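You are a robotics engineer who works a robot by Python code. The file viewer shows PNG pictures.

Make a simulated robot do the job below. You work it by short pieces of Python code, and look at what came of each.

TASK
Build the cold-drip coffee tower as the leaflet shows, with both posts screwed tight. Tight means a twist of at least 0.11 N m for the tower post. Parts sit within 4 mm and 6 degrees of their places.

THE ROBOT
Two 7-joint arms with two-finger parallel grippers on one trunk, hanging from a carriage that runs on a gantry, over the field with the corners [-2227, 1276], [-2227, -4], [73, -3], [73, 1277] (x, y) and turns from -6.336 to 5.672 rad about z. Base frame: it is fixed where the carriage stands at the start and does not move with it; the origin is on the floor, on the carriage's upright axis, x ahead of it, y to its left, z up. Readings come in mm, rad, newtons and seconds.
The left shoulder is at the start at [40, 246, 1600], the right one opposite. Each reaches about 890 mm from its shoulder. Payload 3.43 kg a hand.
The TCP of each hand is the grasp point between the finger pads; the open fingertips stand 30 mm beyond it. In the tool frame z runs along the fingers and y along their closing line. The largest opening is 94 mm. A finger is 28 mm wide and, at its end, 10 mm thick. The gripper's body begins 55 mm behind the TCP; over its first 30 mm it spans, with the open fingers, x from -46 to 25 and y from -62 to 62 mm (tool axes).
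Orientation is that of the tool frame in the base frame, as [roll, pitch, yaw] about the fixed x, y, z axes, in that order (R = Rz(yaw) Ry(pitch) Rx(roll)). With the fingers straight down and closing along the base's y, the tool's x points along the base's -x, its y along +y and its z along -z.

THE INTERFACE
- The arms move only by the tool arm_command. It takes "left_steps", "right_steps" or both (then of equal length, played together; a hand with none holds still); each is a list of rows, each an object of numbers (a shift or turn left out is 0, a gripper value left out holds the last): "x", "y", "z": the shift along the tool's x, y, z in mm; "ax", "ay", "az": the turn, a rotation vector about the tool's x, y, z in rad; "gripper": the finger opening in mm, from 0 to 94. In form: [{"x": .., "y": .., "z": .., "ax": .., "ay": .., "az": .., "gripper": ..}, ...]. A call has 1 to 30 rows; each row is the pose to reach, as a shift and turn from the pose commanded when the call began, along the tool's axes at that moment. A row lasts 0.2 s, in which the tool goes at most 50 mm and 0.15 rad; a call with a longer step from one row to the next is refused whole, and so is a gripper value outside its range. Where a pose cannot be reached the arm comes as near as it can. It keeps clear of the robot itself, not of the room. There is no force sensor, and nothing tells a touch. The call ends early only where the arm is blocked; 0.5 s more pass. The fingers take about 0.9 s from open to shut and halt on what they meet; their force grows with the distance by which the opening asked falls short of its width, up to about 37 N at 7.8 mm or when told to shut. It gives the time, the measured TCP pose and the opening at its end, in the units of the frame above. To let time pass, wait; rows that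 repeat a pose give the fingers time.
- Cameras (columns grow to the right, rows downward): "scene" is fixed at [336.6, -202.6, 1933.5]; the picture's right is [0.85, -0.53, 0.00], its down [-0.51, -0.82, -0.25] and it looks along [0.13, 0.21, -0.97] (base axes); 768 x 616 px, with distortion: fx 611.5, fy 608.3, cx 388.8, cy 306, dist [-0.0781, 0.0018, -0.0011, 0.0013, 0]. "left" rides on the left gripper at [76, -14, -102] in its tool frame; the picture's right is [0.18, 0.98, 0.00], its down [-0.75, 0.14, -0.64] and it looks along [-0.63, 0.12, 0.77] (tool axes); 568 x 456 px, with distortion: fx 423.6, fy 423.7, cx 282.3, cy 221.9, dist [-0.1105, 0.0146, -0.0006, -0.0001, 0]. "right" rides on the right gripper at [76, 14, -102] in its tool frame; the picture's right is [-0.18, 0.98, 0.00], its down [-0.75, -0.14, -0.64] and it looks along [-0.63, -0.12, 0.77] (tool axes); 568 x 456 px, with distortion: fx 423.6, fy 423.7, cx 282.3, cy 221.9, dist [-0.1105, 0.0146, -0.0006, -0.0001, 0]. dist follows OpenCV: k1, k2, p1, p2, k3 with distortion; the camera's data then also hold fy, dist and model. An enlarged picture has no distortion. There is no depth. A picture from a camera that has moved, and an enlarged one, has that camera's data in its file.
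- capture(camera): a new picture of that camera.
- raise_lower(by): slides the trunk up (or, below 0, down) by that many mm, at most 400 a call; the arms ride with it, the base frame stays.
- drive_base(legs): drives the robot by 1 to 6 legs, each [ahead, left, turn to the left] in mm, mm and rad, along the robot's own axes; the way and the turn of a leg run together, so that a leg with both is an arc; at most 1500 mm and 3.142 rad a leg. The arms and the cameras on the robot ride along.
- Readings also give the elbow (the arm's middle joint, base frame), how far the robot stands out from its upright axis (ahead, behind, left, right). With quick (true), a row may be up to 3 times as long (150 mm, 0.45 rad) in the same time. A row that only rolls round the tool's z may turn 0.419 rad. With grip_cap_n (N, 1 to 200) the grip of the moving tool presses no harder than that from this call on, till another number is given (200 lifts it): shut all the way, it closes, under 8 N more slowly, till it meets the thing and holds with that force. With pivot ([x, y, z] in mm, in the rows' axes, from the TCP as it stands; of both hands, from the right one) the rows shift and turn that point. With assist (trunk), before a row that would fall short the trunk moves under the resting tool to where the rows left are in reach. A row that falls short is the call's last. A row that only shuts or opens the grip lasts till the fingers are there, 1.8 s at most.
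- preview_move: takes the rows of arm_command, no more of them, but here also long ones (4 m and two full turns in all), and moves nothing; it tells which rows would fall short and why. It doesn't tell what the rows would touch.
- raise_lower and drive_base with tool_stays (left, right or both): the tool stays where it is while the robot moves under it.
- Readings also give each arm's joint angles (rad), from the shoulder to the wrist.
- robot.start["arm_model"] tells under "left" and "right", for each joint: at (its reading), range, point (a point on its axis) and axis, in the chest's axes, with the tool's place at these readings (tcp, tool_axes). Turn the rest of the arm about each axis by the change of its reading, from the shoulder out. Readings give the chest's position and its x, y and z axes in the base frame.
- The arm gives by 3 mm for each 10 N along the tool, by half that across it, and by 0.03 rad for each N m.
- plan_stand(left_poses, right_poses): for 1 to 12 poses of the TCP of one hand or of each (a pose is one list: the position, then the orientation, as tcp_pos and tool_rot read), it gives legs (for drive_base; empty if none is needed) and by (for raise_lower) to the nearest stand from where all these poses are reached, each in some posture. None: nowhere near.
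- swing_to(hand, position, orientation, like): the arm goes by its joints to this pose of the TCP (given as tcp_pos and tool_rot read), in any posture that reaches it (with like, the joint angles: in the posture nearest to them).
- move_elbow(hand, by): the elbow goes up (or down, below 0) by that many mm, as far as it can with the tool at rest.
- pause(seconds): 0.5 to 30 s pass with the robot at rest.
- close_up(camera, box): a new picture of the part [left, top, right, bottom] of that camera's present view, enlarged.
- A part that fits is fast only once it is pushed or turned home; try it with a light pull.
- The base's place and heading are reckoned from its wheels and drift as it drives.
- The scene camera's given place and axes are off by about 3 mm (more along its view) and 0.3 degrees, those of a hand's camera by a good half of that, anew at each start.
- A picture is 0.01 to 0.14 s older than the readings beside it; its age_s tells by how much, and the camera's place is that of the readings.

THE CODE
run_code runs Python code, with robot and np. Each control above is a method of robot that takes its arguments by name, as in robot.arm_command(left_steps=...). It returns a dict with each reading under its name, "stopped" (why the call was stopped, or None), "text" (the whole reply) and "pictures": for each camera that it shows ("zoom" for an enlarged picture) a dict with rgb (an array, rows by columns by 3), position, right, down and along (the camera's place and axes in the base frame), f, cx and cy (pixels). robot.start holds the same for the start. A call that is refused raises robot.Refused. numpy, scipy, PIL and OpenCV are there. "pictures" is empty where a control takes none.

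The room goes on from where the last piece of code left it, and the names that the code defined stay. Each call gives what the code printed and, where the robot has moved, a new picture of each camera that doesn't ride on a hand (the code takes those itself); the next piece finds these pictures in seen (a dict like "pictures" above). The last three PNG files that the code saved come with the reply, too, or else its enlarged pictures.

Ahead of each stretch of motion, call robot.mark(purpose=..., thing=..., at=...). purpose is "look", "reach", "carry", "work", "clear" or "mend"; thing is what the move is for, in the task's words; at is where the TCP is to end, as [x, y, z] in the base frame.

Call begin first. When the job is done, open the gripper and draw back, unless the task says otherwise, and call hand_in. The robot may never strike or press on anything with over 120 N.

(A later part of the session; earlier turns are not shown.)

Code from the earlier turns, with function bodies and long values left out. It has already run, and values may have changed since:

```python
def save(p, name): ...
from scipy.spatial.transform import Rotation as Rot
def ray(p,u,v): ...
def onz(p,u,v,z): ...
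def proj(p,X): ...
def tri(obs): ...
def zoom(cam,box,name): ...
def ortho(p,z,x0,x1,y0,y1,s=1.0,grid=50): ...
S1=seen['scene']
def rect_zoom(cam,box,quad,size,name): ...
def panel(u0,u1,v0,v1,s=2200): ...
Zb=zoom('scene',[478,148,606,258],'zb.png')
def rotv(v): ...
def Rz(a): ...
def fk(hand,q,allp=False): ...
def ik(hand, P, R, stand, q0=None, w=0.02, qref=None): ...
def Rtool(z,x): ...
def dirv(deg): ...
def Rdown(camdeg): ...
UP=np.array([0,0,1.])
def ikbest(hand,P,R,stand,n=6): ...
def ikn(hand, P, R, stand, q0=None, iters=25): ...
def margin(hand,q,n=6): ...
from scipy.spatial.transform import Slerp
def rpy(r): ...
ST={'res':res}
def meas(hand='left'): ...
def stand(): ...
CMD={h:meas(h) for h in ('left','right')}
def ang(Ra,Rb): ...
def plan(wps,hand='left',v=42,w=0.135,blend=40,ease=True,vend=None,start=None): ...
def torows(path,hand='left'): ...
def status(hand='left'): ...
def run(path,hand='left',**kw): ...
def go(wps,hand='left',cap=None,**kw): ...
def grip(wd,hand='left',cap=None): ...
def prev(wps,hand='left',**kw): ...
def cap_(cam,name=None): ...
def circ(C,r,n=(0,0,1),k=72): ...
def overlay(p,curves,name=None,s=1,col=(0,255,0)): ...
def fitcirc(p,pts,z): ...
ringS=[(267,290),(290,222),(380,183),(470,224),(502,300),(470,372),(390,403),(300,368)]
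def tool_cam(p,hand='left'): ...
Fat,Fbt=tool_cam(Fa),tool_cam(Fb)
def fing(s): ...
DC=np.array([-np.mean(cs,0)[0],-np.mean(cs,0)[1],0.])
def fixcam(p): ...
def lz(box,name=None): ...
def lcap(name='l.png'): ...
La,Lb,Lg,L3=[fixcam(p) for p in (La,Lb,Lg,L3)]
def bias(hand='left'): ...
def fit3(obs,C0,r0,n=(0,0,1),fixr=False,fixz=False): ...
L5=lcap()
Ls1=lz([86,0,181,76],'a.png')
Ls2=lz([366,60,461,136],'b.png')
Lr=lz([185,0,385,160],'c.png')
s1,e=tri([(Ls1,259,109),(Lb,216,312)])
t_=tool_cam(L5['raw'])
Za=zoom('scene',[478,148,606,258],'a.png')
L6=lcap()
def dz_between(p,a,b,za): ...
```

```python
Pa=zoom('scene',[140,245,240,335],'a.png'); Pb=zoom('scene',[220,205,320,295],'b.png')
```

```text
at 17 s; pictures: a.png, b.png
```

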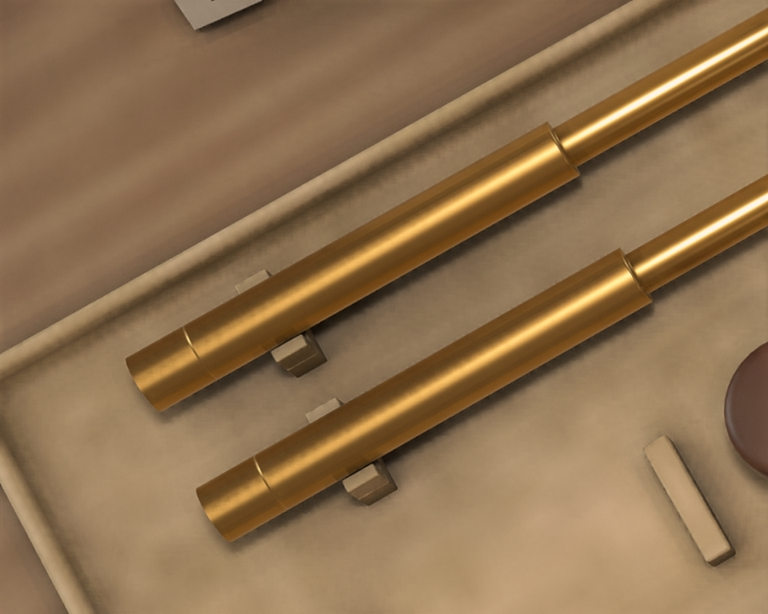

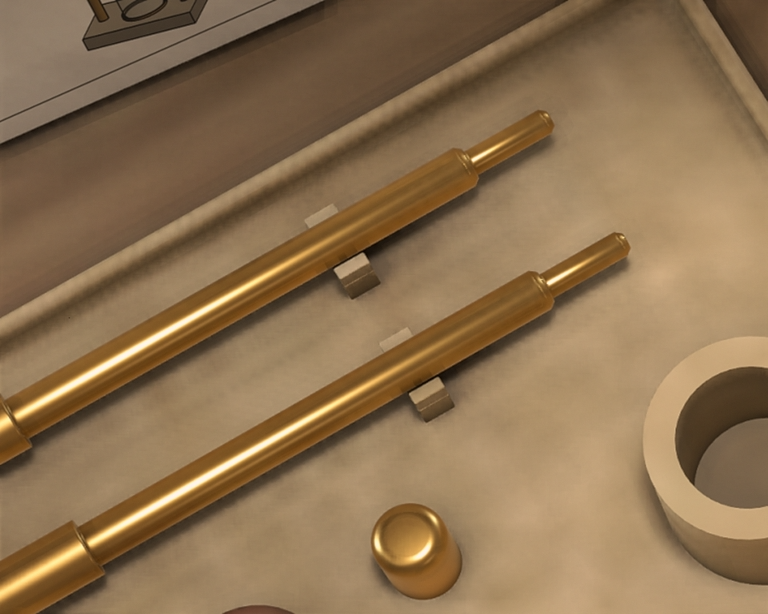

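```python
SO=np.array([-0.8,3.2,0])
def sc(p,u,v,z): return onz(p,u,v,z)+SO
zp=808
def seg(p,a,b,z=zp):
    A,B=sc(p,*a,z),sc(p,*b,z); return (A+B)/2, round(float(np.linalg.norm(A-B)),1)
print('A bottom',seg(Pa,(197,487),(232,543)),'step',seg(Pa,(620,249),(652,302)),'shoulder',seg(Pb,(531,271),(555,305)),'tip',seg(Pb,(619,232),(631,252)))
print('B bottom',seg(Pa,(126,357),(161,412)),'step',seg(Pa,(548,122),(580,176)),'shoulder',seg(Pb,(455,148),(478,182)),'tip',seg(Pb,(543,109),(555,130)))
print('mid dia',seg(Pb,(300,387),(320,427)))
print('cradle', dz_between(Pa,(353,490),(366,505),806), dz_between(Pb,(418,403),(431,422),806))
st=stand(); q0=np.array(ST['res']['left_joint angles'])
def sim(wps,q0=None,st=None,show=4,start=None,hand='left',**kw):
    st=stand() if st is None else st
    q=np.array(ST['res'][hand+'_joint angles'] if q0 is None else q0)
    p=plan(wps,hand,start=start,**kw)
    for i,(P,R,g) in enumerate(p):
        q,e,pts=ikn(hand,P,R,st,q,iters=2)
        if i%show==0 or i==len(p)-1 or e>1: print(i,P,round(e,1),np.round(q,2).tolist(),'elb',pts[3],'wr',pts[5])
    return q
for cam in (0,180):
  for th in (0,25):
    t=np.radians(th); zt=np.array([-np.sin(t),0,-np.cos(t)])
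    R=Rtool(zt,dirv(cam)); q,e,pts=ikn('left',[260,250,825],R,st); print(cam,th,round(e,1),np.round(q,2).tolist(),pts[3],pts[5])
```

```text
A bottom (array([111.6, 249.6, 808. ]), 19.8) step (array([245.9, 248.8, 808. ]), 18.9) shoulder (array([394.7, 248.3, 808. ]), 12.8) tip (array([422., 248., 808.]), 7.2)
B bottom (array([111.7, 294.5, 808. ]), 19.9) step (array([246.3, 293.5, 808. ]), 19.4) shoulder (array([394.7, 293.2, 808. ]), 12.8) tip (array([422.2, 292.8, 808. ]), 7.6)
mid dia (array([319.9, 252.3, 808. ]), 13.7)
cradle (np.float64(-14.0), np.float64(1.31)) (np.float64(-18.3), np.float64(0.54))
0 0 0.0 [-0.56, 0.68, -0.81, 1.92, 0.04, -1.07, -0.72] [ 495.3  440.6 1214.4] [ 260.  250. 1015.]
0 25 0.0 [-0.8, 0.19, 0.07, 1.81, -0.94, -0.77, -0.85] [ 357.3  512.2 1207.6] [340.3 250.  997.2]
180 0 0.0 [-0.87, 0.18, -0.34, 1.92, 0.3, -1.02, 1.55] [ 337.6  532.3 1224.2] [ 260.  250. 1015.]
180 25 95.1 [-0.51, -0.35, 0.27, 1.8, 1.42, -1.77, -0.41] [ 194.   405.6 1166.9] [ 374.8  204.2 1022.6]
at 17 s; pictures: none, as the robot has not moved
```

```python
TH=np.radians(22)
Rpick=Rtool([-np.sin(TH),0,-np.cos(TH)],dirv(180))
def Rside(az,th=TH):  # hand lies toward azimuth az from the post, camera underneath
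    return Rtool(-dirv(az)*np.cos(th)-UP*np.sin(th),-UP)
wpA=[([866,71,985],Rdown(150)),([560,130,1000],Rdown(170)),([245,249,905],Rpick)]
q=sim(wpA); prev(wpA)
print('--- carry')
s0=(np.array([228,249,820.]),Rpick)
wpB=[([235,249,930],Rpick),([480,150,1080],Slerp([0,1],Rot.from_matrix([Rpick,Rside(180)]))(0.6).as_matrix()),([817,5.5,1000],Rside(180)),([817,5.5,950],Rside(180))]
q2=sim(wpB,q0=q,start=s0)
for az in (200,180,160,140,120,100):
    for S in ([817,5.5,935],[912,134.5,935]):
        qq,e,pts=ikn('left',S,Rside(az),st,q2); print(az,S,round(e,1),np.round(qq,2).tolist(),pts[3],pts[5])
```

```text
0 [866.2  70.9 945.4] 0.0 [0.38, 0.58, 0.96, 0.74, 0.07, -1.42, -0.21] elb [ 537.6  198.4 1219.6] wr [ 866.2   70.9 1135.4]
4 [744.8  94.4 990.9] 0.0 [0.1, 0.22, 0.95, 1.53, 0.21, -1.77, -0.1] elb [ 421.2  249.8 1140.7] wr [ 744.9   94.4 1180.9]
8 [585.  125.4 998.4] 0.0 [-0.22, -0.08, 0.74, 2.05, 0.35, -1.84, 0.18] elb [ 305.4  341.6 1126.1] wr [ 585.   125.4 1188.3]
12 [435.9 176.9 962.6] 0.0 [-0.52, -0.32, 0.48, 2.22, 0.59, -1.75, 0.18] elb [ 208.6  416.5 1165.6] wr [ 464.6  175.3 1150.4]
16 [289.1 232.4 918.3] 21.0 [-0.69, -0.35, 0.1, 2.15, 1.42, -1.67, -0.29] elb [ 183.2  455.4 1196.8] wr [ 356.   219.5 1104.4]
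17 [257.9 244.1 908.9] 41.5 [-0.72, -0.35, 0.03, 2.14, 1.42, -1.66, -0.23] elb [ 180.4  462.7 1203. ] wr [ 336.   219.9 1098.7]
18 [245. 249. 905.] 50.2 [-0.74, -0.35, 0.01, 2.13, 1.42, -1.66, -0.21] elb [ 179.2  465.3 1205.3] wr [ 327.5  220.  1096.4]
19 rows; left hand would fall short: row 18, 19 (row 18: joint 2, 3 at its end (1 is at the shoulder); short by 30.0 mm and 0.035 rad; another posture of the arm reaches the last pose; with assist the robot looks for a place from which the rows are in reach)
--- carry
0 [229.3 249.  840.2] 101.9 [-0.61, -0.35, 0.05, 1.92, 1.42, -1.65, -0.22] elb [ 184.5  432.5 1183.2] wr [ 324.3  194.7 1049.1]
1 [231.9 249.  880.7] 71.5 [-0.7, -0.35, -0.01, 2.05, 1.42, -1.64, -0.19] elb [ 180.1  455.2 1198.3] wr [ 318.4  208.7 1079.3]
2 [238.9 247.  918.1] 42.4 [-0.77, -0.35, -0.04, 2.17, 1.42, -1.64, -0.18] elb [ 177.   472.9 1212. ] wr [ 318.9  222.1 1107.3]
3 [260.9 238.5 945.4] 18.2 [-0.81, -0.35, -0.08, 2.27, 1.42, -1.54, -0.15] elb [ 174.6  483.9 1221.8] wr [ 317.5  227.4 1133.5]
4 [293.3 225.5 965.7] 0.0 [-0.86, -0.3, -0.11, 2.35, 1.3, -1.44, 0.01] elb [ 187.   499.1 1227.6] wr [ 323.5  225.5 1153.2]
7 [ 391.3  185.8 1025.7] 11.9 [-0.16, 1.09, -1.24, 2.46, 1.42, -1.66, 1.43] elb [ 600.1  342.  1280.3] wr [ 351.2  180.6 1202.5]
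8 [ 424.   172.6 1045.7] 18.5 [0.36, 1.2, -1.75, 2.46, 1.42, -1.75, 1.61] elb [ 625.4  277.8 1318.5] wr [ 361.5  163.7 1211.9]
9 [ 456.8  159.4 1065.2] 19.4 [0.87, 1.22, -2.24, 2.46, 1.42, -1.84, 1.72] elb [ 635.5  232.  1356.6] wr [ 372.7  149.3 1221.9]
10 [ 491.   145.2 1074. ] 5.2 [1.16, 1.24, -2.52, 2.46, 1.39, -1.86, 1.76] elb [ 641.7  219.8 1387.6] wr [ 388.1  142.3 1230. ]
12 [ 563.3  114.3 1060.2] 0.0 [0.77, 1.34, -2.0, 2.28, 1.38, -1.83, 1.52] elb [ 645.9  264.4 1378. ] wr [ 438.9  114.3 1203.8]
16 [ 709.    51.8 1025.6] 0.0 [-0.13, 1.08, -0.71, 1.74, 1.26, -1.52, 1.07] elb [ 605.1  324.1 1284. ] wr [ 550.6   51.8 1130.6]
20 [817.    5.5 964.2] 0.0 [0.04, 0.77, -0.52, 1.11, 0.9, -1.05, 1.18] elb [ 546.1  279.6 1210.6] wr [ 640.8    5.5 1035.4]
21 [817.    5.5 950. ] 0.0 [0.06, 0.74, -0.52, 1.04, 0.88, -1.01, 1.21] elb [ 538.7  272.9 1204.4] wr [ 640.8    5.5 1021.2]
200 [817, 5.5, 935] 0.0 [0.36, 0.59, -0.65, 0.62, 0.87, -1.2, 1.34] [ 504.8  184.8 1198.5] [ 651.5  -54.8 1006.2]
200 [912, 134.5, 935] 0.0 [0.05, 0.74, -0.28, 0.73, 0.68, -0.99, 1.42] [ 541.8  272.8 1207.1] [ 746.5   74.2 1006.2]
180 [817, 5.5, 935] 0.0 [0.09, 0.71, -0.53, 0.97, 0.86, -0.97, 1.24] [ 530.6  264.7 1198.4] [ 640.8    5.5 1006.2]
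180 [912, 134.5, 935] 0.0 [-0.23, 0.83, -0.22, 0.97, 0.6, -0.76, 1.47] [ 557.4  342.6 1226.9] [ 735.8  134.5 1006.2]
160 [817, 5.5, 935] 0.0 [-0.13, 0.83, -0.46, 1.15, 0.71, -0.7, 1.3] [ 555.6  321.5 1221.4] [ 651.5   65.7 1006.2]
160 [912, 134.5, 935] 0.0 [-0.4, 0.91, -0.23, 1.01, 0.55, -0.44, 1.54] [ 572.3  376.4 1254.2] [ 746.5  194.7 1006.2]
140 [817, 5.5, 935] 0.0 [-0.26, 0.94, -0.46, 1.17, 0.6, -0.36, 1.38] [ 577.8  348.4 1251.3] [ 682.   118.7 1006.2]
140 [912, 134.5, 935] 0.0 [-0.44, 0.96, -0.31, 0.89, 0.57, -0.03, 1.58] [ 580.6  381.2 1267. ] [ 777.   247.7 1006.2]
120 [817, 5.5, 935] 0.0 [-0.28, 1.01, -0.5, 1.05, 0.55, 0.06, 1.41] [ 590.2  350.3 1268.3] [ 728.9  158.1 1006.2]
120 [912, 134.5, 935] 0.0 [-0.3, 0.91, -0.31, 0.56, 0.51, 0.55, 1.48] [ 573.5  355.2 1248. ] [ 823.9  287.1 1006.2]
100 [817, 5.5, 935] 0.0 [-0.16, 1.0, -0.57, 0.79, 0.48, 0.55, 1.36] [ 589.7  328.4 1262.1] [ 786.4  179.  1006.2]
100 [912, 134.5, 935] 36.2 [0.04, 0.92, -0.28, 0.11, -0.02, 1.16, 0.94] [ 584.7  283.6 1252. ] [ 871.   300.4 1030.1]
at 17 s; pictures: scene
```

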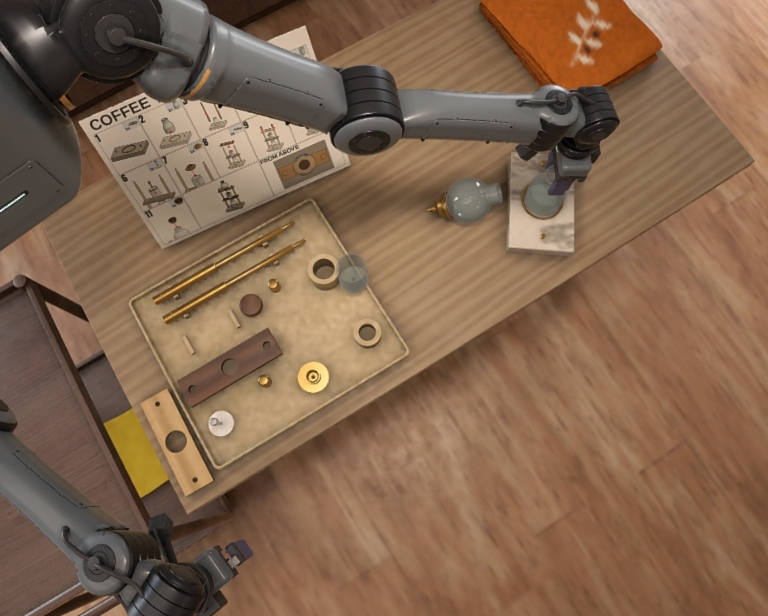

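```python
def prevw(wps,hand='left'):
    t=robot.preview_move(**{hand+'_steps':torows([(np.array(w[0],float),w[1],None) for w in wps],hand)})['text']; return t
def Rp(th,cam=180):
    t=np.radians(th); return Rtool([-np.sin(t),0,-np.cos(t)],dirv(cam))
def mix(Ra,Rb,f): return Slerp([0,1],Rot.from_matrix([Ra,Rb]))(f).as_matrix()
for th in (0,10,22):
    Rk=Rp(th); Rs_=Rside(180,np.radians(th))
    for via in ([450,20,980],[350,50,960]):
        w_=[([866,71,985],Rdown(150)),(via,Rdown(170)),([220,130,930],Rdown(180)),([228,249,900],Rk),([228,249,820],Rk),([228,249,900],Rk),([300,100,1000],Rdown(180)),([520,0,1030],mix(Rdown(180),Rs_,0.5)),([817,5.5,980],Rs_),([817,5.5,935],Rs_)]
        print(th,via,prevw(w_))
```

```text
0 [450, 20, 980] every row is in reach
0 [350, 50, 960] every row is in reach
10 [450, 20, 980] every row is in reach
10 [350, 50, 960] every row is in reach
22 [450, 20, 980] left hand would fall short: row 4, 7, 8, 9 (row 4: the arm would meet the robot's body; short by 50.0 mm and 0.157 rad; another posture of the arm reaches the last pose; with assist the robot looks for a place from which the rows are in reach)
22 [350, 50, 960] left hand would fall short: row 4, 7, 8, 9 (row 4: the arm would meet the robot's body; short by 62.0 mm and 0.192 rad; another posture of the arm reaches the last pose; with assist the robot looks for a place from which the rows are in reach)
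at 17 s; pictures: scene
```

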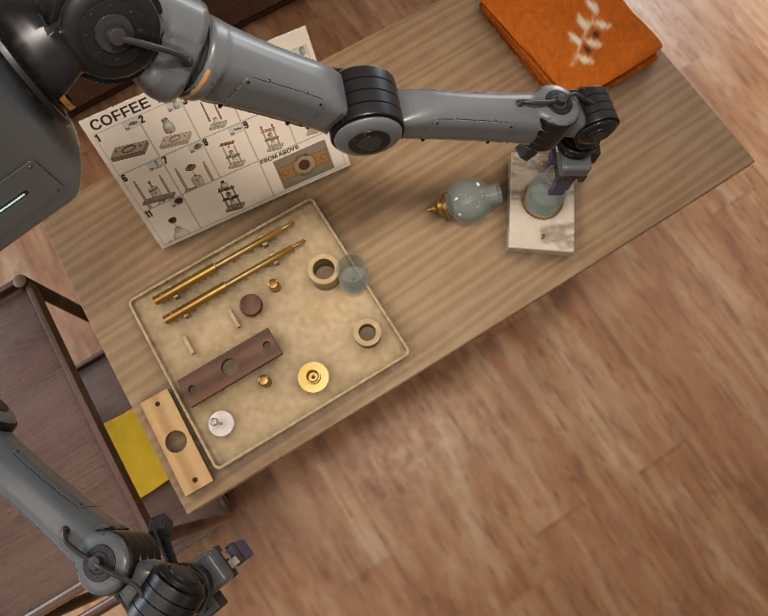

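```python
TH=np.radians(10); Rpick=Rp(10)
robot.mark(purpose='clear', thing='carafe', at=[866,71,985])
run([(np.array([866.3,70.8,928.]),Rdown(150),62)]*3)
go([([866.3,70.8,975],Rdown(150),62)],v=30)
L7=lcap(); Ls1b=None
Za=zoom('scene',[478,148,606,258],'a.png')
wp=[([780,50,990],Rdown(155),62),([450,30,980],Rdown(170),50),([235,130,930],Rdown(180),30),([240,249,885],Rpick,30)]
prev(wp,blend=80)
q=sim(wp,blend=80)
```

```text
t=17.9 stop=None tcp=[866.3  72.6 928.3] d=[0.  1.8 0.3] drot(mrad)=[-7.3 -1.5 -0. ] grip=61.9 q=[0.39, 0.6, 0.96, 0.66, 0.06, -1.36, -0.21] elbow=[ 543.8  199.8 1222.9] chestz=1461.7
t=19.0 stop=None tcp=[865.4  72.4 974.6] d=[-0.9  1.6 -0.4] drot(mrad)=[-8.3 -3.3 -0. ] grip=61.9 q=[0.36, 0.56, 0.97, 0.88, 0.08, -1.52, -0.21] elbow=[ 528.8  203.2 1211.9] chestz=1461.8
21 rows; every row is in reach
0 [847.1  66.2 978.3] 0.0 [0.33, 0.5, 0.95, 0.99, 0.1, -1.58, -0.19] elb [ 513.4  204.1 1197.6] wr [ 847.1   66.2 1168.3]
4 [689.7  44.5 987.3] 0.0 [0.08, 0.16, 0.77, 1.61, 0.27, -1.78, 0.03] elb [ 397.5  250.8 1133.6] wr [ 689.7   44.5 1177.3]
8 [529.6  34.8 982.4] 0.0 [-0.19, 0.02, 0.41, 1.96, 0.41, -1.81, 0.41] elb [ 331.7  328.6 1124.1] wr [ 529.6   34.8 1172.4]
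12 [378.3  63.3 963.3] 0.0 [-0.46, 0.1, -0.07, 2.14, 0.53, -1.69, 0.91] elb [ 334.7  414.6 1145.8] wr [ 378.4   63.3 1153.3]
16 [250.2 137.6 928. ] 0.0 [-0.54, 0.38, -0.63, 2.15, 0.66, -1.49, 1.52] elb [ 407.1  445.1 1172.7] wr [ 250.2  137.6 1118. ]
20 [240. 249. 885.] 0.0 [-1.04, -0.22, -0.0, 2.13, -0.12, -1.13, 1.38] elb [ 212.6  548.4 1266.7] wr [ 273.   249.  1072.1]
at 19 s; pictures: scene, l.png, a.png
```

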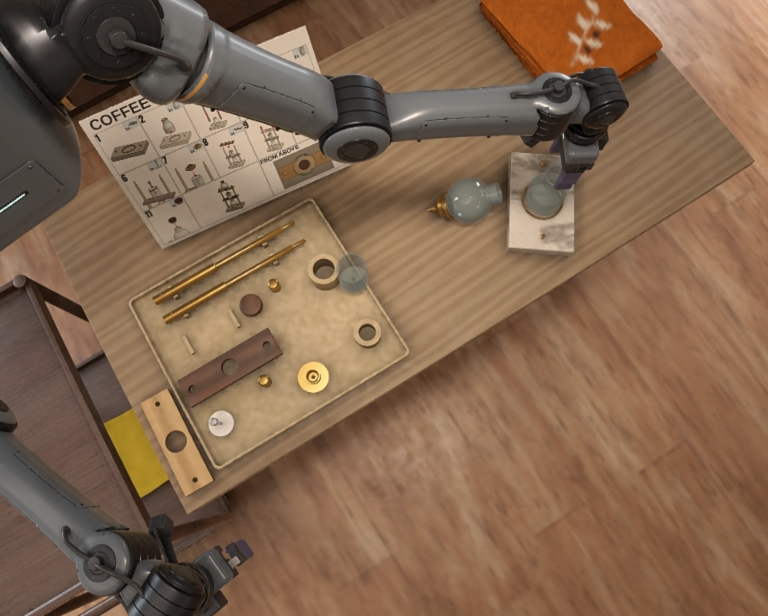

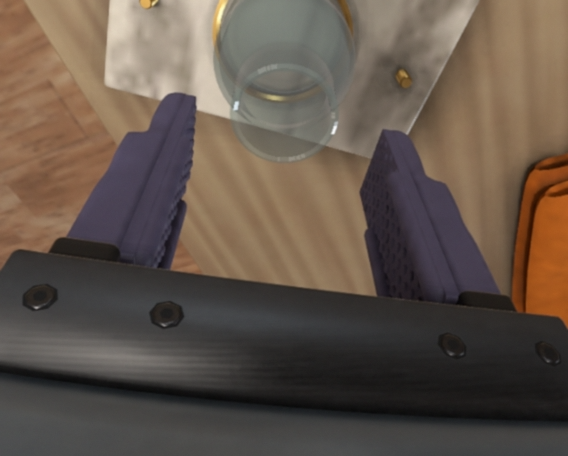

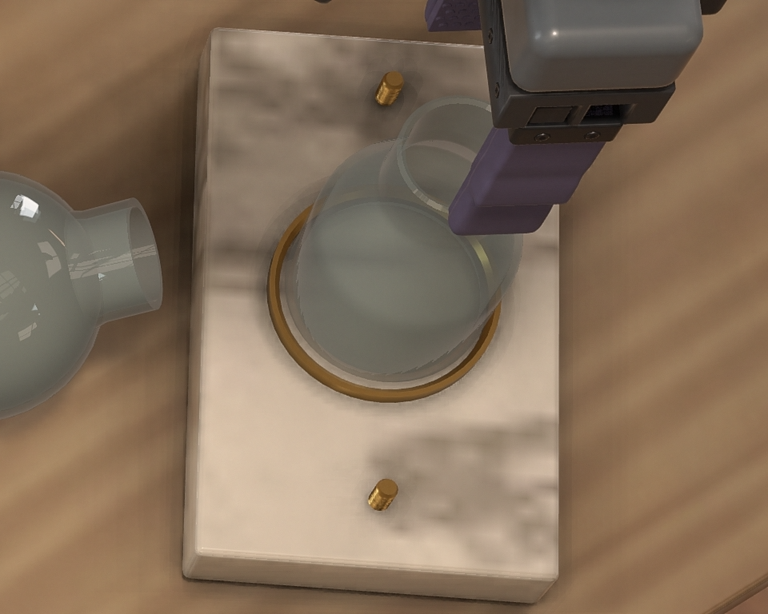

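```python
robot.mark(purpose='reach', thing='tower post', at=[229,249,826])
go(wp,blend=80)
L8=lcap()
```

```text
t=23.7 stop=None tcp=[239.2 250.1 885.3] d=[-0.8  1.1  0.3] drot(mrad)=[3.5 3.5 1. ] grip=29.6 q=[-1.04, -0.18, -0.02, 2.14, -0.15, -1.13, 1.44] elbow=[ 222.6  556.  1264. ] chestz=1458.6
at 24 s; pictures: scene, l.png
```

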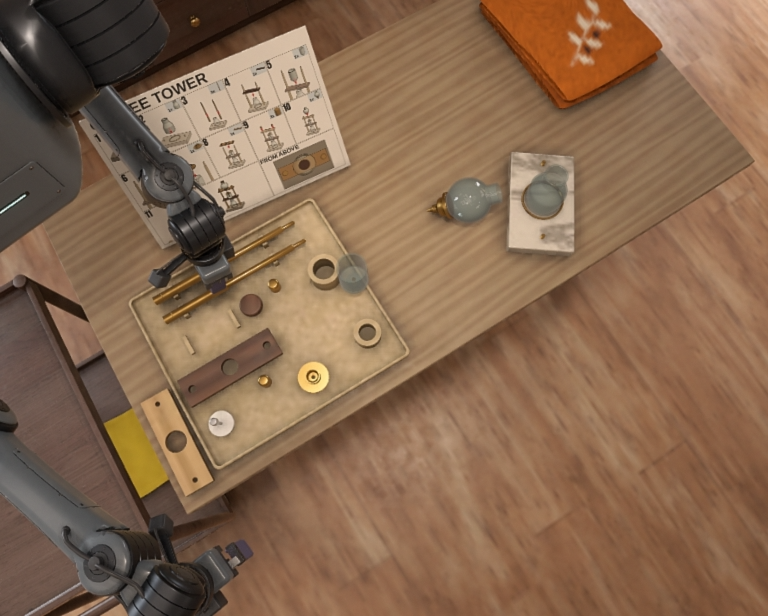

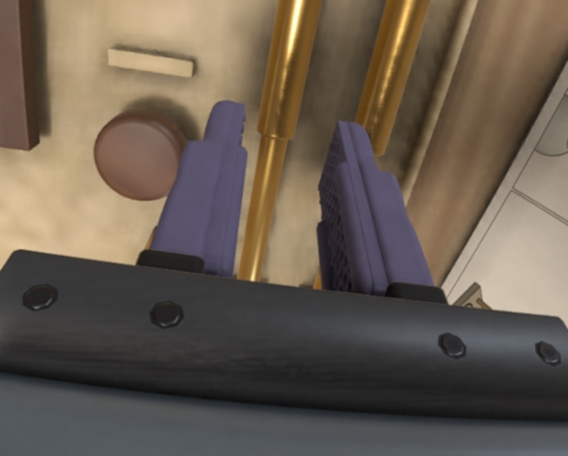

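```python
CAMT=np.array([76.,-14,-102]); 
CAMR=np.stack([Fat['right'],Fat['down'],Fat['along']],1)
def fixcam(p):
    # fuse the TCP reading with the camera's own pose, add the fingertip calibration
    P,R=meas('left'); Rc=np.stack([p['right'],p['down'],p['along']],1)
    q=dict(p); q['raw']={k:p[k] for k in ('position','right','down','along')}
    pos=(p['position']+P+R@CAMT)/2
    q['pose']=(pos-R@CAMT,R); q['position']=pos+R@DC; return q
Lp=lz([220,0,440,176],'a.png'); Lp2=lz([190,120,390,290],'b.png')
```

```text
at 24 s; pictures: a.png, b.png
```

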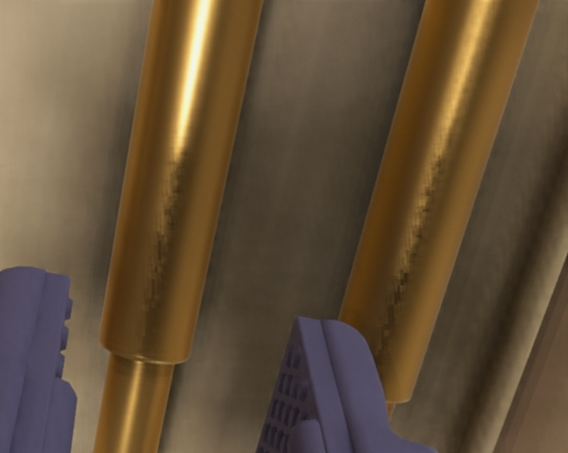

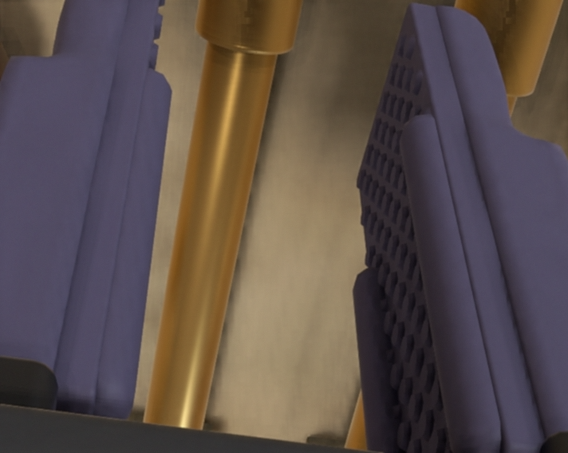

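```python
def segL(p,a,b,z):
    A,B=onz(p,*a,z),onz(p,*b,z); return (A+B)/2, round(float(abs(A[1]-B[1])),2)
for z in (800,805,810,815):
    print(z,'A',segL(Lp,(152,3),(263,3),z),segL(Lp,(101,343),(189,358),z),segL(Lp2,(145,418),(203,426),z),'B',segL(Lp,(424,3),(539,3),z),segL(Lp,(343,313),(429,330),z))
```

```text
800 A (array([185.6, 249.6, 800. ]), 18.65) (array([247.5, 249.7, 800. ]), 17.85) (array([336.6, 249.2, 800. ]), 13.05) B (array([177.1, 296. , 800. ]), 19.62) (array([233.5, 295.8, 800. ]), 17.93)
805 A (array([185.5, 249.2, 805. ]), 18.18) (array([245.9, 249.3, 805. ]), 17.4) (array([332.7, 248.8, 805. ]), 12.72) B (array([177.2, 294.5, 805. ]), 19.13) (array([232.2, 294.3, 805. ]), 17.48)
810 A (array([185.5, 248.9, 810. ]), 17.71) (array([244.3, 249. , 810. ]), 16.95) (array([328.9, 248.5, 810. ]), 12.39) B (array([177.4, 292.9, 810. ]), 18.64) (array([231. , 292.7, 810. ]), 17.03)
815 A (array([185.4, 248.5, 815. ]), 17.24) (array([242.7, 248.6, 815. ]), 16.5) (array([325.1, 248.1, 815. ]), 12.07) B (array([177.6, 291.4, 815. ]), 18.15) (array([229.8, 291.2, 815. ]), 16.58)
at 24 s; pictures: none, as the robot has not moved
```

```python
G=np.array([229,249.2,805.])-19*Rpick[:,2]; print(G)
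go([(G+[0.5,-0.8,0],Rpick,30)],v=25)
grip(0,cap=200)
L9=lcap(); Lp3=lz([200,0,400,160],'a.png'); Lp4=lz([190,120,390,290],'b.png')
```

```text
[232.3 249.2 823.7]
t=24.9 stop=None tcp=[232.4 249.1 822.6] d=[-0.4  0.7 -1.1] drot(mrad)=[3.5 1.5 2. ] grip=29.6 q=[-0.92, -0.15, -0.02, 1.91, -0.12, -1.02, 1.45] elbow=[ 235.9  530.8 1235.3] chestz=1461.4
t=25.6 stop=None tcp=[232.4 249.4 822.5] d=[-0.4  1.  -1.2] drot(mrad)=[3.5 1.5 2. ] grip=16.8 q=[-0.93, -0.15, -0.02, 1.91, -0.12, -1.02, 1.45] elbow=[ 237.3  529.3 1233.1] chestz=1461.4
at 26 s; pictures: scene, l.png, a.png, b.png
```

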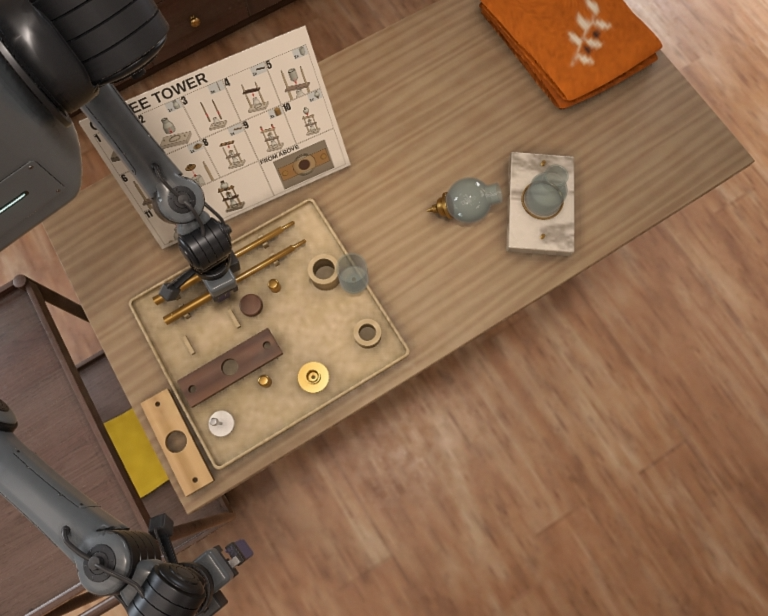

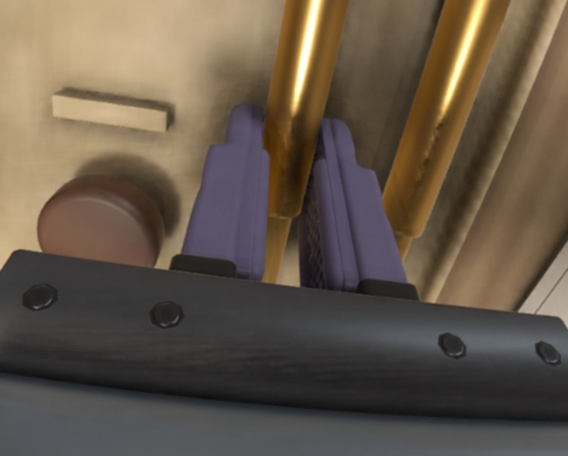

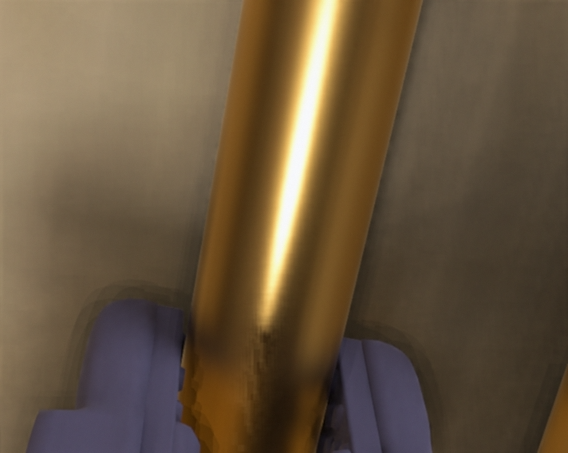

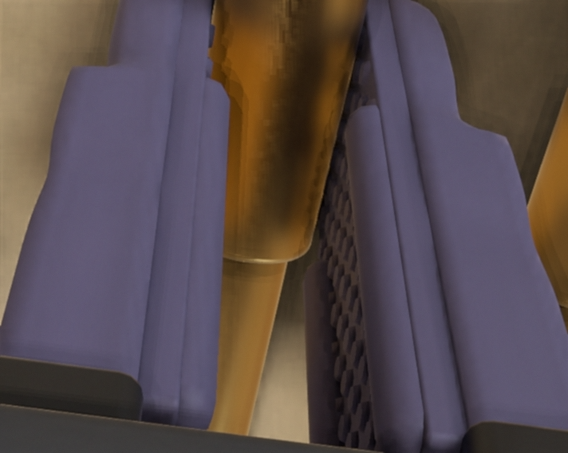

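```python
def cyl_axis(p,lefts,rights,r):
    # axis of a cylinder of radius r from its two silhouette lines
    def plane(pts):
        W=np.array([ray(p,u,v)[1] for u,v in pts]); return np.linalg.svd(W)[2][-1], W.mean(0)
    n1,m1=plane(lefts); n2,m2=plane(rights)
    if n1@m2<0:n1=-n1
    if n2@m1<0:n2=-n2
    a=np.cross(n1,n2);a/=np.linalg.norm(a)
    X=np.linalg.solve(np.array([n1,n2,a]),[r,r,0])+p['position']; return X,a
X,a=cyl_axis(Lp3,[(242,3),(192,300)],[(422,3),(344,335)],9.0); print(X+a*(229-X[0])/a[0],np.round(a,3).tolist())
X,a=cyl_axis(Lp,[(152,3),(101,343)],[(263,3),(189,358)],9.0); print(X+a*(229-X[0])/a[0],np.round(a,3).tolist())
print('step top',onz(Lp4,268,263,814),onz(Lp,143,363,814), tri([(Lp4,268,263),(Lp,143,363)]))
Pg,Rg_=Lp3['pose']; print(Pg)
HOLD={'b':Rg_.T@(np.array([111.8,249.6,805.])-Pg),'a':Rg_.T@np.array([1.,0,0])}
print(HOLD)
def post_pose(B,az):
    a=HOLD['a']/np.linalg.norm(HOLD['a']); zt=np.array([0,0,1.]); h=zt-a*(a@zt); h/=np.linalg.norm(h)
    Mt=np.stack([a,h,np.cross(a,h)],1); hw=-dirv(az); Mw=np.stack([UP,hw,np.cross(UP,hw)],1)
    R=Mw@Mt.T; return np.array(B,float)-R@HOLD['b'],R
S1_=np.array([816.8,5.5,826.]); S2_=np.array([912.,134.5,826.])
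Ph,Rh=post_pose(S1_+[0,0,12],145); print(Ph)
P=CMD['left'][0]
wp=[(P+[0,0,70],Rpick),([270,110,985],Rdown(178)),([500,10,1030],mix(Rdown(175),Rh,0.5)),(Ph+[-15,5,45],Rh),(Ph,Rh)]
prev(wp,blend=70); q=sim(wp,blend=70)
for P_,R_,g in plan(wp,blend=70)[::2]: print(P_+R_@HOLD['b'], P_+R_@(HOLD['b']+310*HOLD['a']))
```

```text
[229.  248.3 806.2] [-1.0, 0.003, -0.019]
[229.  249.6 800.1] [-0.99, -0.012, 0.138]
step top [245.1 251.  814. ] [245.4 248.7 814. ] (array([244.5, 249.7, 815.8]), [1.2, 1.2])
[233.  249.3 823.6]
{'b': array([116.1,   0.5,  39.5]), 'a': array([-1. , -0. , -0.2])}
[801.4  15.9 959.2]
22 rows; left hand would fall short: row 16, 17, 18, 19, 20, 21, 22 (row 16: joint 3, 7 at its end (1 is at the shoulder); short by 7.0 mm and 0.017 rad; another posture of the arm reaches the last pose; with assist the robot looks for a place from which the rows are in reach)
0 [232.8 248.4 843.8] 0.0 [-0.96, -0.11, -0.06, 1.98, -0.13, -1.05, 1.51] elb [ 248.5  541.5 1242.7] wr [ 265.8  248.4 1030.9]
4 [257.3 158.6 952.9] 0.0 [-0.77, 0.22, -0.32, 2.28, 0.15, -1.48, 1.66] elb [ 354.1  505.3 1200.9] wr [ 268.9  158.4 1142.6]
8 [ 361.2   70.4 1002.8] 0.0 [-0.46, 0.56, -0.37, 2.31, 0.11, -1.68, 1.81] elb [ 474.1  413.8 1186.9] wr [ 312.5   89.7 1185.5]
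12 [ 507.9   16.4 1025.6] 0.0 [-0.23, 1.12, -0.57, 2.2, 0.0, -1.52, 2.11] elb [ 609.2  337.1 1295.6] wr [ 396.1   72.6 1168.6]
16 [ 666.3   16.3 1015. ] 0.0 [1.06, 1.26, -2.41, 1.84, 1.06, -1.28, 1.76] elb [ 640.9  230.1 1380.3] wr [ 520.6  103.9 1100.1]
20 [797.   17.4 972.5] 0.0 [0.65, 1.12, -2.14, 1.2, 1.05, -1.04, 1.93] elb [ 618.6  235.2 1316. ] wr [ 643.8  124.7 1005.7]
21 [801.4  15.9 959.2] 0.0 [0.59, 1.09, -2.08, 1.12, 1.01, -1.02, 1.97] elb [ 612.5  236.3 1303.4] wr [648.2 123.2 992.5]
[111.6 248.9 825. ] [421.6 248.3 825.5]
[118.9 224.9 887.4] [428.7 222.3 897.5]
[139.  161.8 920.6] [446.9 154.2 956.1]
[181.1 111.8 939.7] [ 482.4   95.1 1010.8]
[260.5  81.6 933.7] [ 538.    47.7 1067.7]
[350.7  52.3 927.6] [ 590.5    8.1 1119.1]
[446.5  28.9 920.2] [ 637.4  -17.8 1159.9]
[546.   21.4 906.7] [ 686.9  -18.  1180. ]
[648.1  18.2 893.8] [ 734.2   -8.9 1190.3]
[750.3  13.4 885.4] [ 779.3    3.3 1193.9]
[812.4   7.  851.2] [ 812.4    7.  1161.2]
at 26 s; pictures: scene
```

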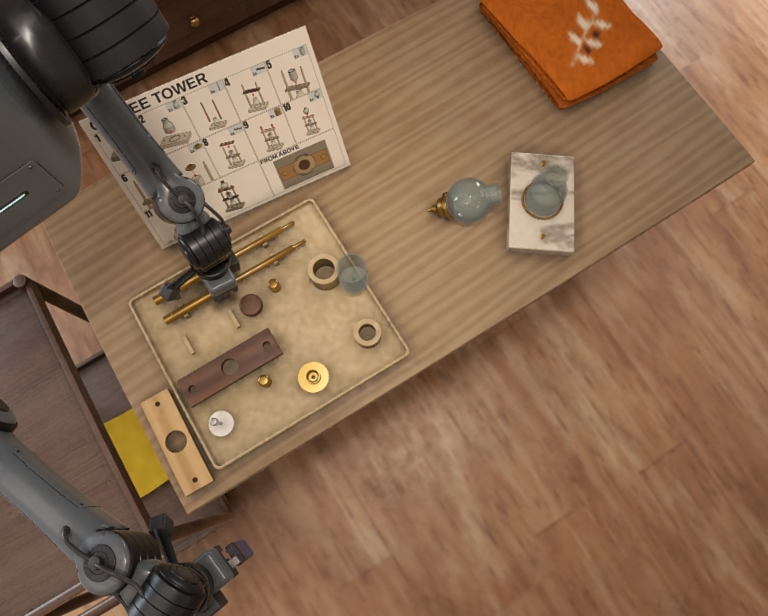

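```python
for v2,f in (([540,0,1000],0.1),([580,0,1000],0.25),([560,-30,1000],0.25)):
    wp=[(P+[0,0,70],Rpick),([290,90,965],Rdown(178)),(v2,mix(Rdown(170),Rh,f)),(Ph+[-15,5,40],Rh),(Ph,Rh)]
    prev(wp,blend=70); q=sim(wp,blend=70)
```

```text
25 rows; every row is in reach
0 [232.8 248.4 844.2] 0.0 [-0.96, -0.11, -0.06, 1.99, -0.13, -1.05, 1.51] elb [ 248.5  541.7 1242.9] wr [ 265.8  248.4 1031.3]
4 [268.5 149.5 938.2] 0.0 [-0.76, 0.1, -0.2, 2.23, 0.02, -1.46, 1.62] elb [ 319.3  503.3 1196.6] wr [ 280.9  149.4 1127.8]
8 [378.6  58.1 977.4] 0.0 [-0.48, 0.03, 0.05, 2.19, 0.05, -1.69, 1.27] elb [ 312.   418.7 1146.6] wr [ 369.7   61.4 1167.2]
12 [527.    8.2 997. ] 0.0 [-0.2, 0.01, 0.41, 2.0, 0.06, -1.72, 0.8] elb [ 328.5  329.9 1123.8] wr [ 503.5   18.4 1185.3]
16 [633.7   8.  999.7] 0.0 [-0.42, 0.36, 0.29, 1.96, 0.15, -1.22, 0.92] elb [ 429.5  404.5 1161.9] wr [ 535.6   58.6 1154.3]
20 [733.1  16.4 999.4] 0.0 [-0.52, 0.62, 0.08, 1.7, 0.61, -0.61, 0.86] elb [ 500.   422.9 1208.1] wr [ 587.4  107.  1081.2]
24 [801.4  15.9 959.2] 0.0 [-0.32, 0.6, -0.03, 1.21, 0.71, -0.12, 0.92] elb [ 498.1  370.1 1185.5] wr [648.2 123.2 992.5]
24 rows; every row is in reach
0 [232.8 248.4 844.4] 0.0 [-0.96, -0.11, -0.06, 1.99, -0.13, -1.05, 1.51] elb [ 248.4  541.8 1243. ] wr [ 265.8  248.4 1031.5]
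4 [269.2 147.7 939. ] 0.0 [-0.76, 0.1, -0.21, 2.23, 0.03, -1.47, 1.62] elb [ 320.1  501.8 1195.3] wr [ 281.3  147.5 1128.7]
8 [384.   60.8 976.3] 0.0 [-0.51, 0.12, 0.0, 2.2, 0.04, -1.65, 1.37] elb [ 340.9  430.  1152.5] wr [ 363.8   68.5 1165.1]
12 [540.1  13.1 995. ] 0.0 [-0.32, 0.12, 0.33, 2.05, -0.02, -1.56, 0.98] elb [ 356.8  371.7 1133.8] wr [ 488.3   36.5 1176.2]
16 [656.    7.7 999.7] 0.0 [-0.5, 0.54, 0.18, 1.92, 0.23, -1.1, 1.06] elb [ 481.4  419.8 1194. ] wr [ 543.5   68.2 1140.3]
20 [757.1  17.9 999.3] 0.0 [-0.51, 0.74, -0.07, 1.58, 0.75, -0.51, 0.96] elb [ 530.9  410.1 1226.7] wr [ 606.4  116.7 1059.6]
23 [801.4  15.9 959.2] 0.0 [-0.31, 0.68, -0.16, 1.19, 0.78, -0.19, 1.02] elb [ 516.5  366.5 1197.5] wr [648.2 123.2 992.5]
24 rows; every row is in reach
0 [232.8 248.4 844.2] 0.0 [-0.96, -0.11, -0.06, 1.99, -0.13, -1.05, 1.51] elb [ 248.4  541.7 1242.9] wr [ 265.8  248.4 1031.3]
4 [268.7 149.1 938.4] 0.0 [-0.76, 0.1, -0.2, 2.23, 0.03, -1.46, 1.62] elb [ 319.5  502.9 1196.2] wr [ 281.   148.9 1128. ]
8 [377.1  51.3 976.3] 0.0 [-0.48, 0.14, -0.03, 2.19, 0.03, -1.66, 1.4] elb [ 346.3  420.9 1148.9] wr [ 357.    58.9 1165.1]
12 [525.2 -12.8 995.2] 0.0 [-0.27, 0.18, 0.24, 2.01, -0.03, -1.58, 1.08] elb [ 375.6  357.4 1133.4] wr [ 472.9   10.8 1176.3]
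16 [644.9 -10.9 999.7] 0.0 [-0.46, 0.67, 0.06, 1.91, 0.23, -1.14, 1.21] elb [ 516.1  403.7 1211. ] wr [ 531.5   50.2 1139.4]
20 [754.8  13.8 999.3] 0.0 [-0.46, 0.92, -0.3, 1.56, 0.86, -0.62, 1.12] elb [ 569.1  388.5 1256.6] wr [ 604.   112.7 1059.2]
23 [801.4  15.9 959.2] 0.0 [-0.27, 0.79, -0.38, 1.16, 0.88, -0.31, 1.17] elb [ 542.7  355.7 1216.5] wr [648.2 123.2 992.5]
at 26 s; pictures: scene
```

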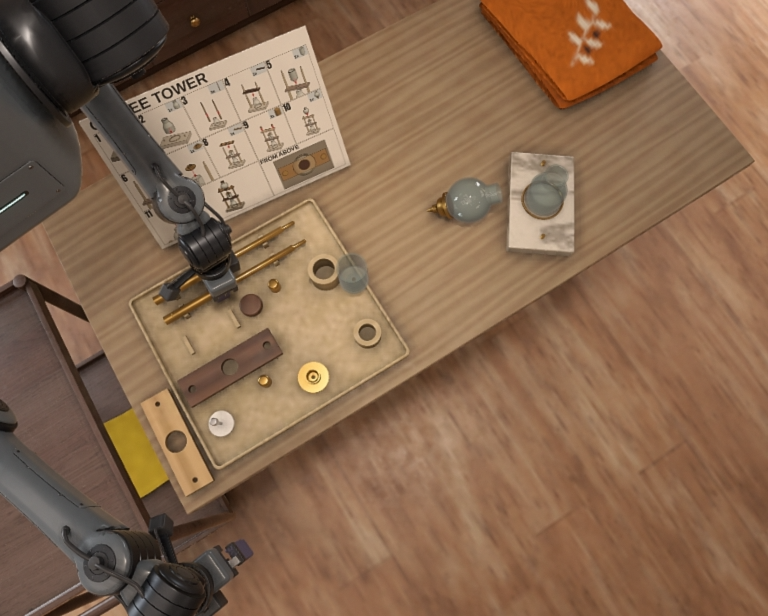

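```python
robot.mark(purpose='carry', thing='tower post', at=[801,16,940])
wp=[(P+[0,0,90],Rpick),([290,90,975],Rdown(178)),([540,0,1000],mix(Rdown(170),Rh,0.1)),(Ph+[-15,5,35],Rh),(Ph,Rh)]
prev(wp,blend=60,v=40,w=0.125)
go(wp,blend=60,v=40,w=0.125)
L10=lcap(); Za=zoom('scene',[490,165,618,267],'a.png'); Lp5=lz([200,0,400,160]); Lp6=lz([190,120,390,290],'b.png')
```

```text
27 rows; every row is in reach
t=31.5 stop=None tcp=[801.1  18.2 959.2] d=[-0.3  2.3 -0. ] drot(mrad)=[-0.1  2.2 -2.4] grip=16.7 q=[-0.33, 0.57, 0.02, 1.23, 0.69, -0.11, 0.88] elbow=[ 493.1  375.  1183.4] chestz=1461.0
at 31 s; pictures: scene, l.png, a.png, b.png
```

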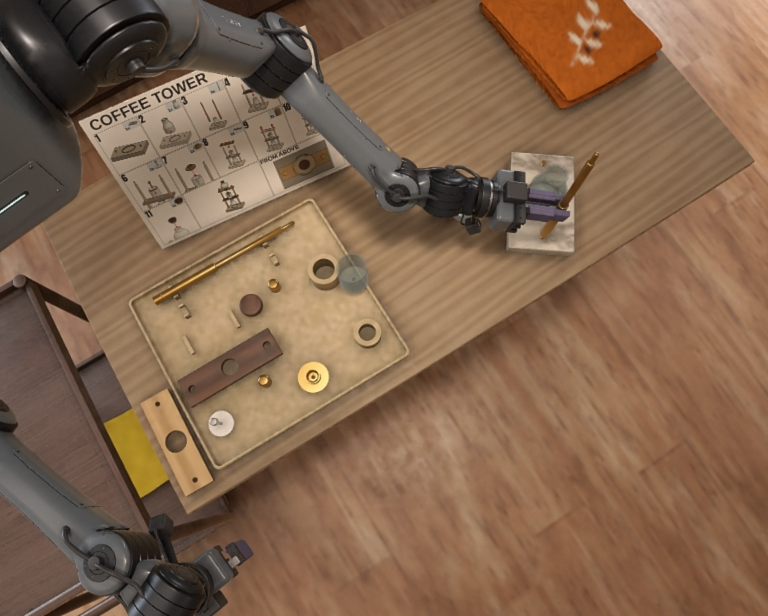

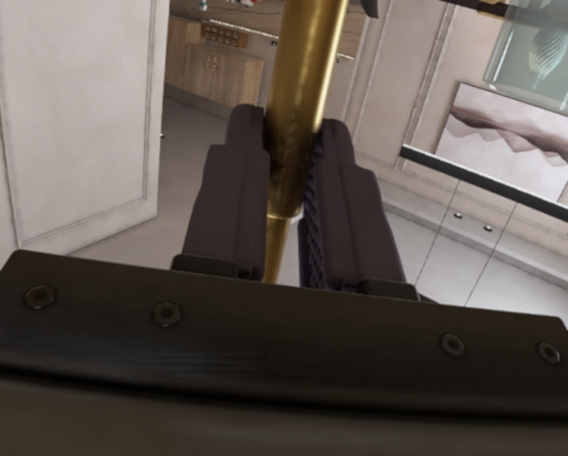

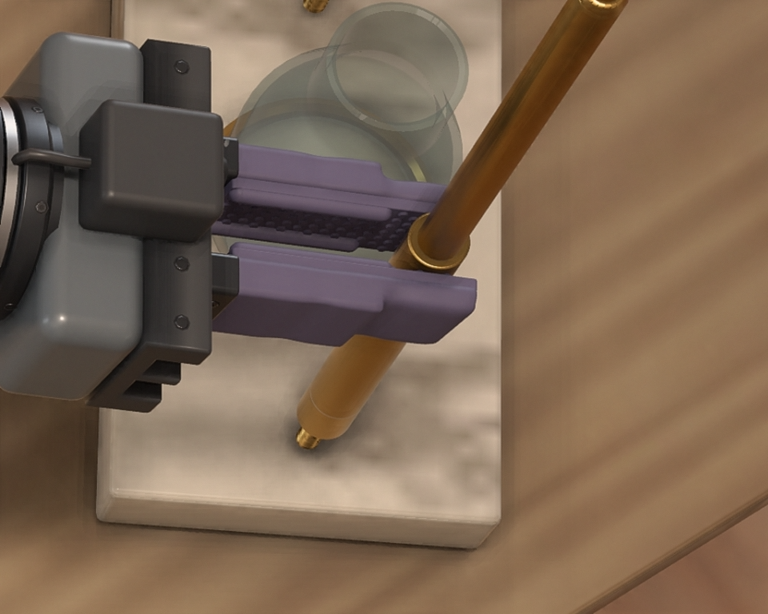

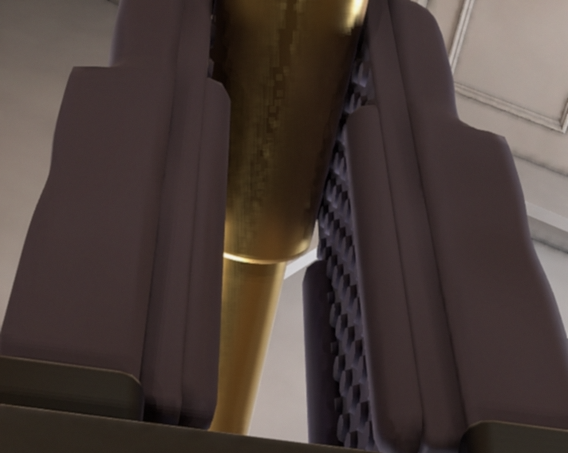

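```python
S1s=onz(Zb,388,487,826); S2s=onz(Zb,393,79,826); print(S1s,S2s)
def zs(center,half=16):
    u,v=proj(S1,center); return robot.close_up(camera='scene',box=[int(u-half*1.25),int(v-half),int(u+half*1.25),int(v+half)])['pictures']['zoom']
def post_curves(B,a=UP):
    return [circ(B,9,a),circ(B+19*a,9,a),circ(B+134*a,9,a),circ(B+283*a,6.5,a),circ(B+310*a,3.5,a)]
z1=zs(S1s+[0,0,12]); z2=zs(S1s+[0,0,146]); z3=zs(S1s+[0,0,310])
cv=post_curves(S1s+[0,0,12])+[circ(S1s,3),circ(S1s-[0,0,14],4)]
overlay(z1,cv,'a.png');overlay(z2,cv,'b.png');overlay(z3,cv,'c.png');
```

```text
[818.3   2.4 826. ] [912.6 130.9 826. ]
at 31 s; pictures: a.png, b.png, c.png
```

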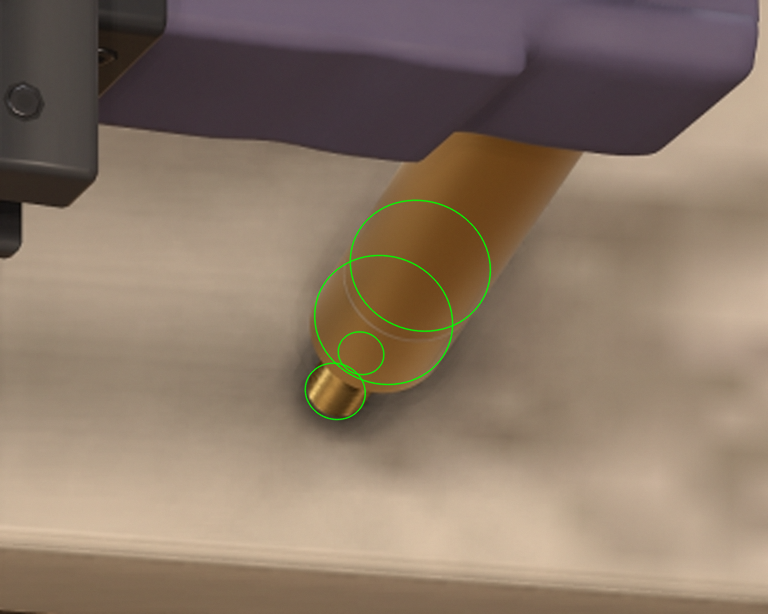

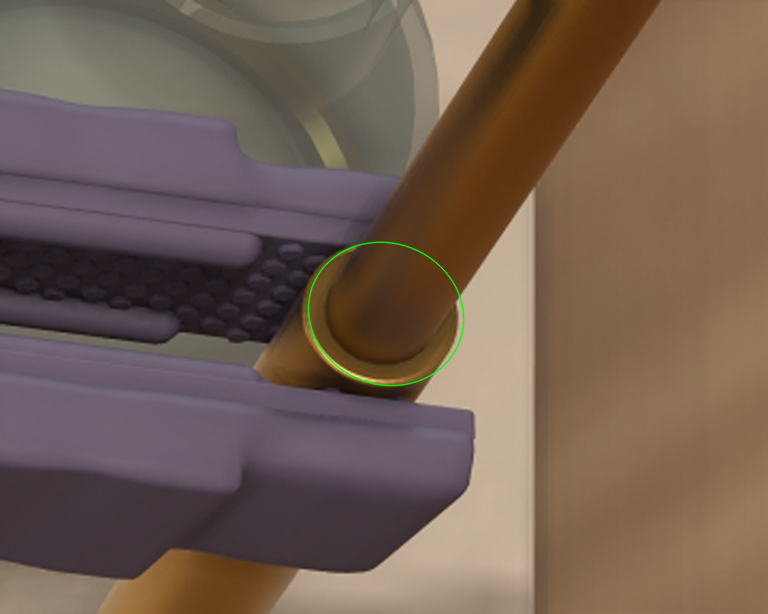

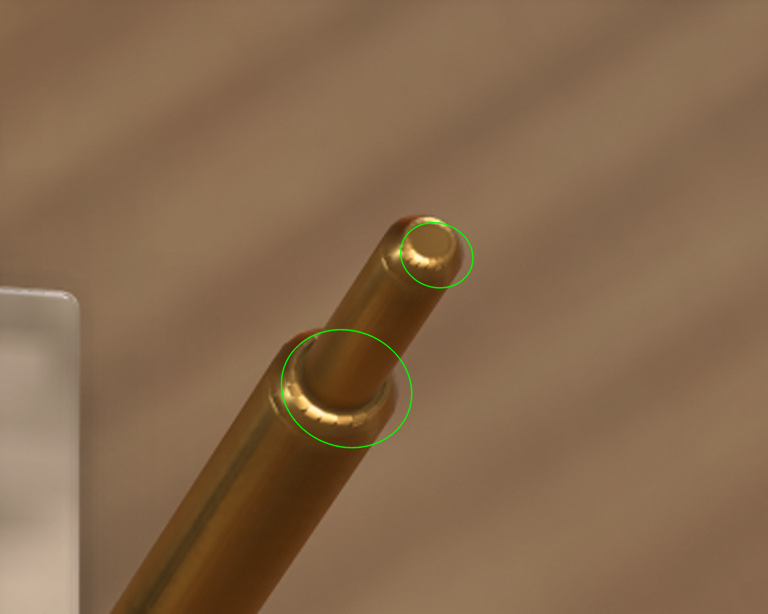

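```python
P,R=CMD['left']
Rfix=rotv(np.cross(UP,-dirv(23))*0.005)@R
B0=P+R@HOLD['b']+0.8*dirv(23)
def atB(dz,R_=None):
    R_=Rfix if R_ is None else R_
    return (B0+[0,0,dz-12]-R_@HOLD['b'],R_)
go([atB(3),atB(-4)],v=6,ease=False)
z1=zs(S1s+[0,0,12]); z2=zs(S1s+[0,0,146]); z3=zs(S1s+[0,0,300])
cv=post_curves(S1s+[0,0,-4])+[circ(S1s-[0,0,14],4)]
overlay(z1,cv,'a.png');overlay(z2,cv,'b.png');overlay(z3,cv,'c.png');
```

```text
t=32.5 stop=None tcp=[800.9  18.1 943.4] d=[-0.7  2.1  0.2] drot(mrad)=[-1.7  4.2 -0.5] grip=16.7 q=[-0.28, 0.55, 0.0, 1.14, 0.69, -0.06, 0.89] elbow=[ 488.3  359.  1173.3] chestz=1461.0
at 32 s; pictures: scene, a.png, b.png, c.png
```

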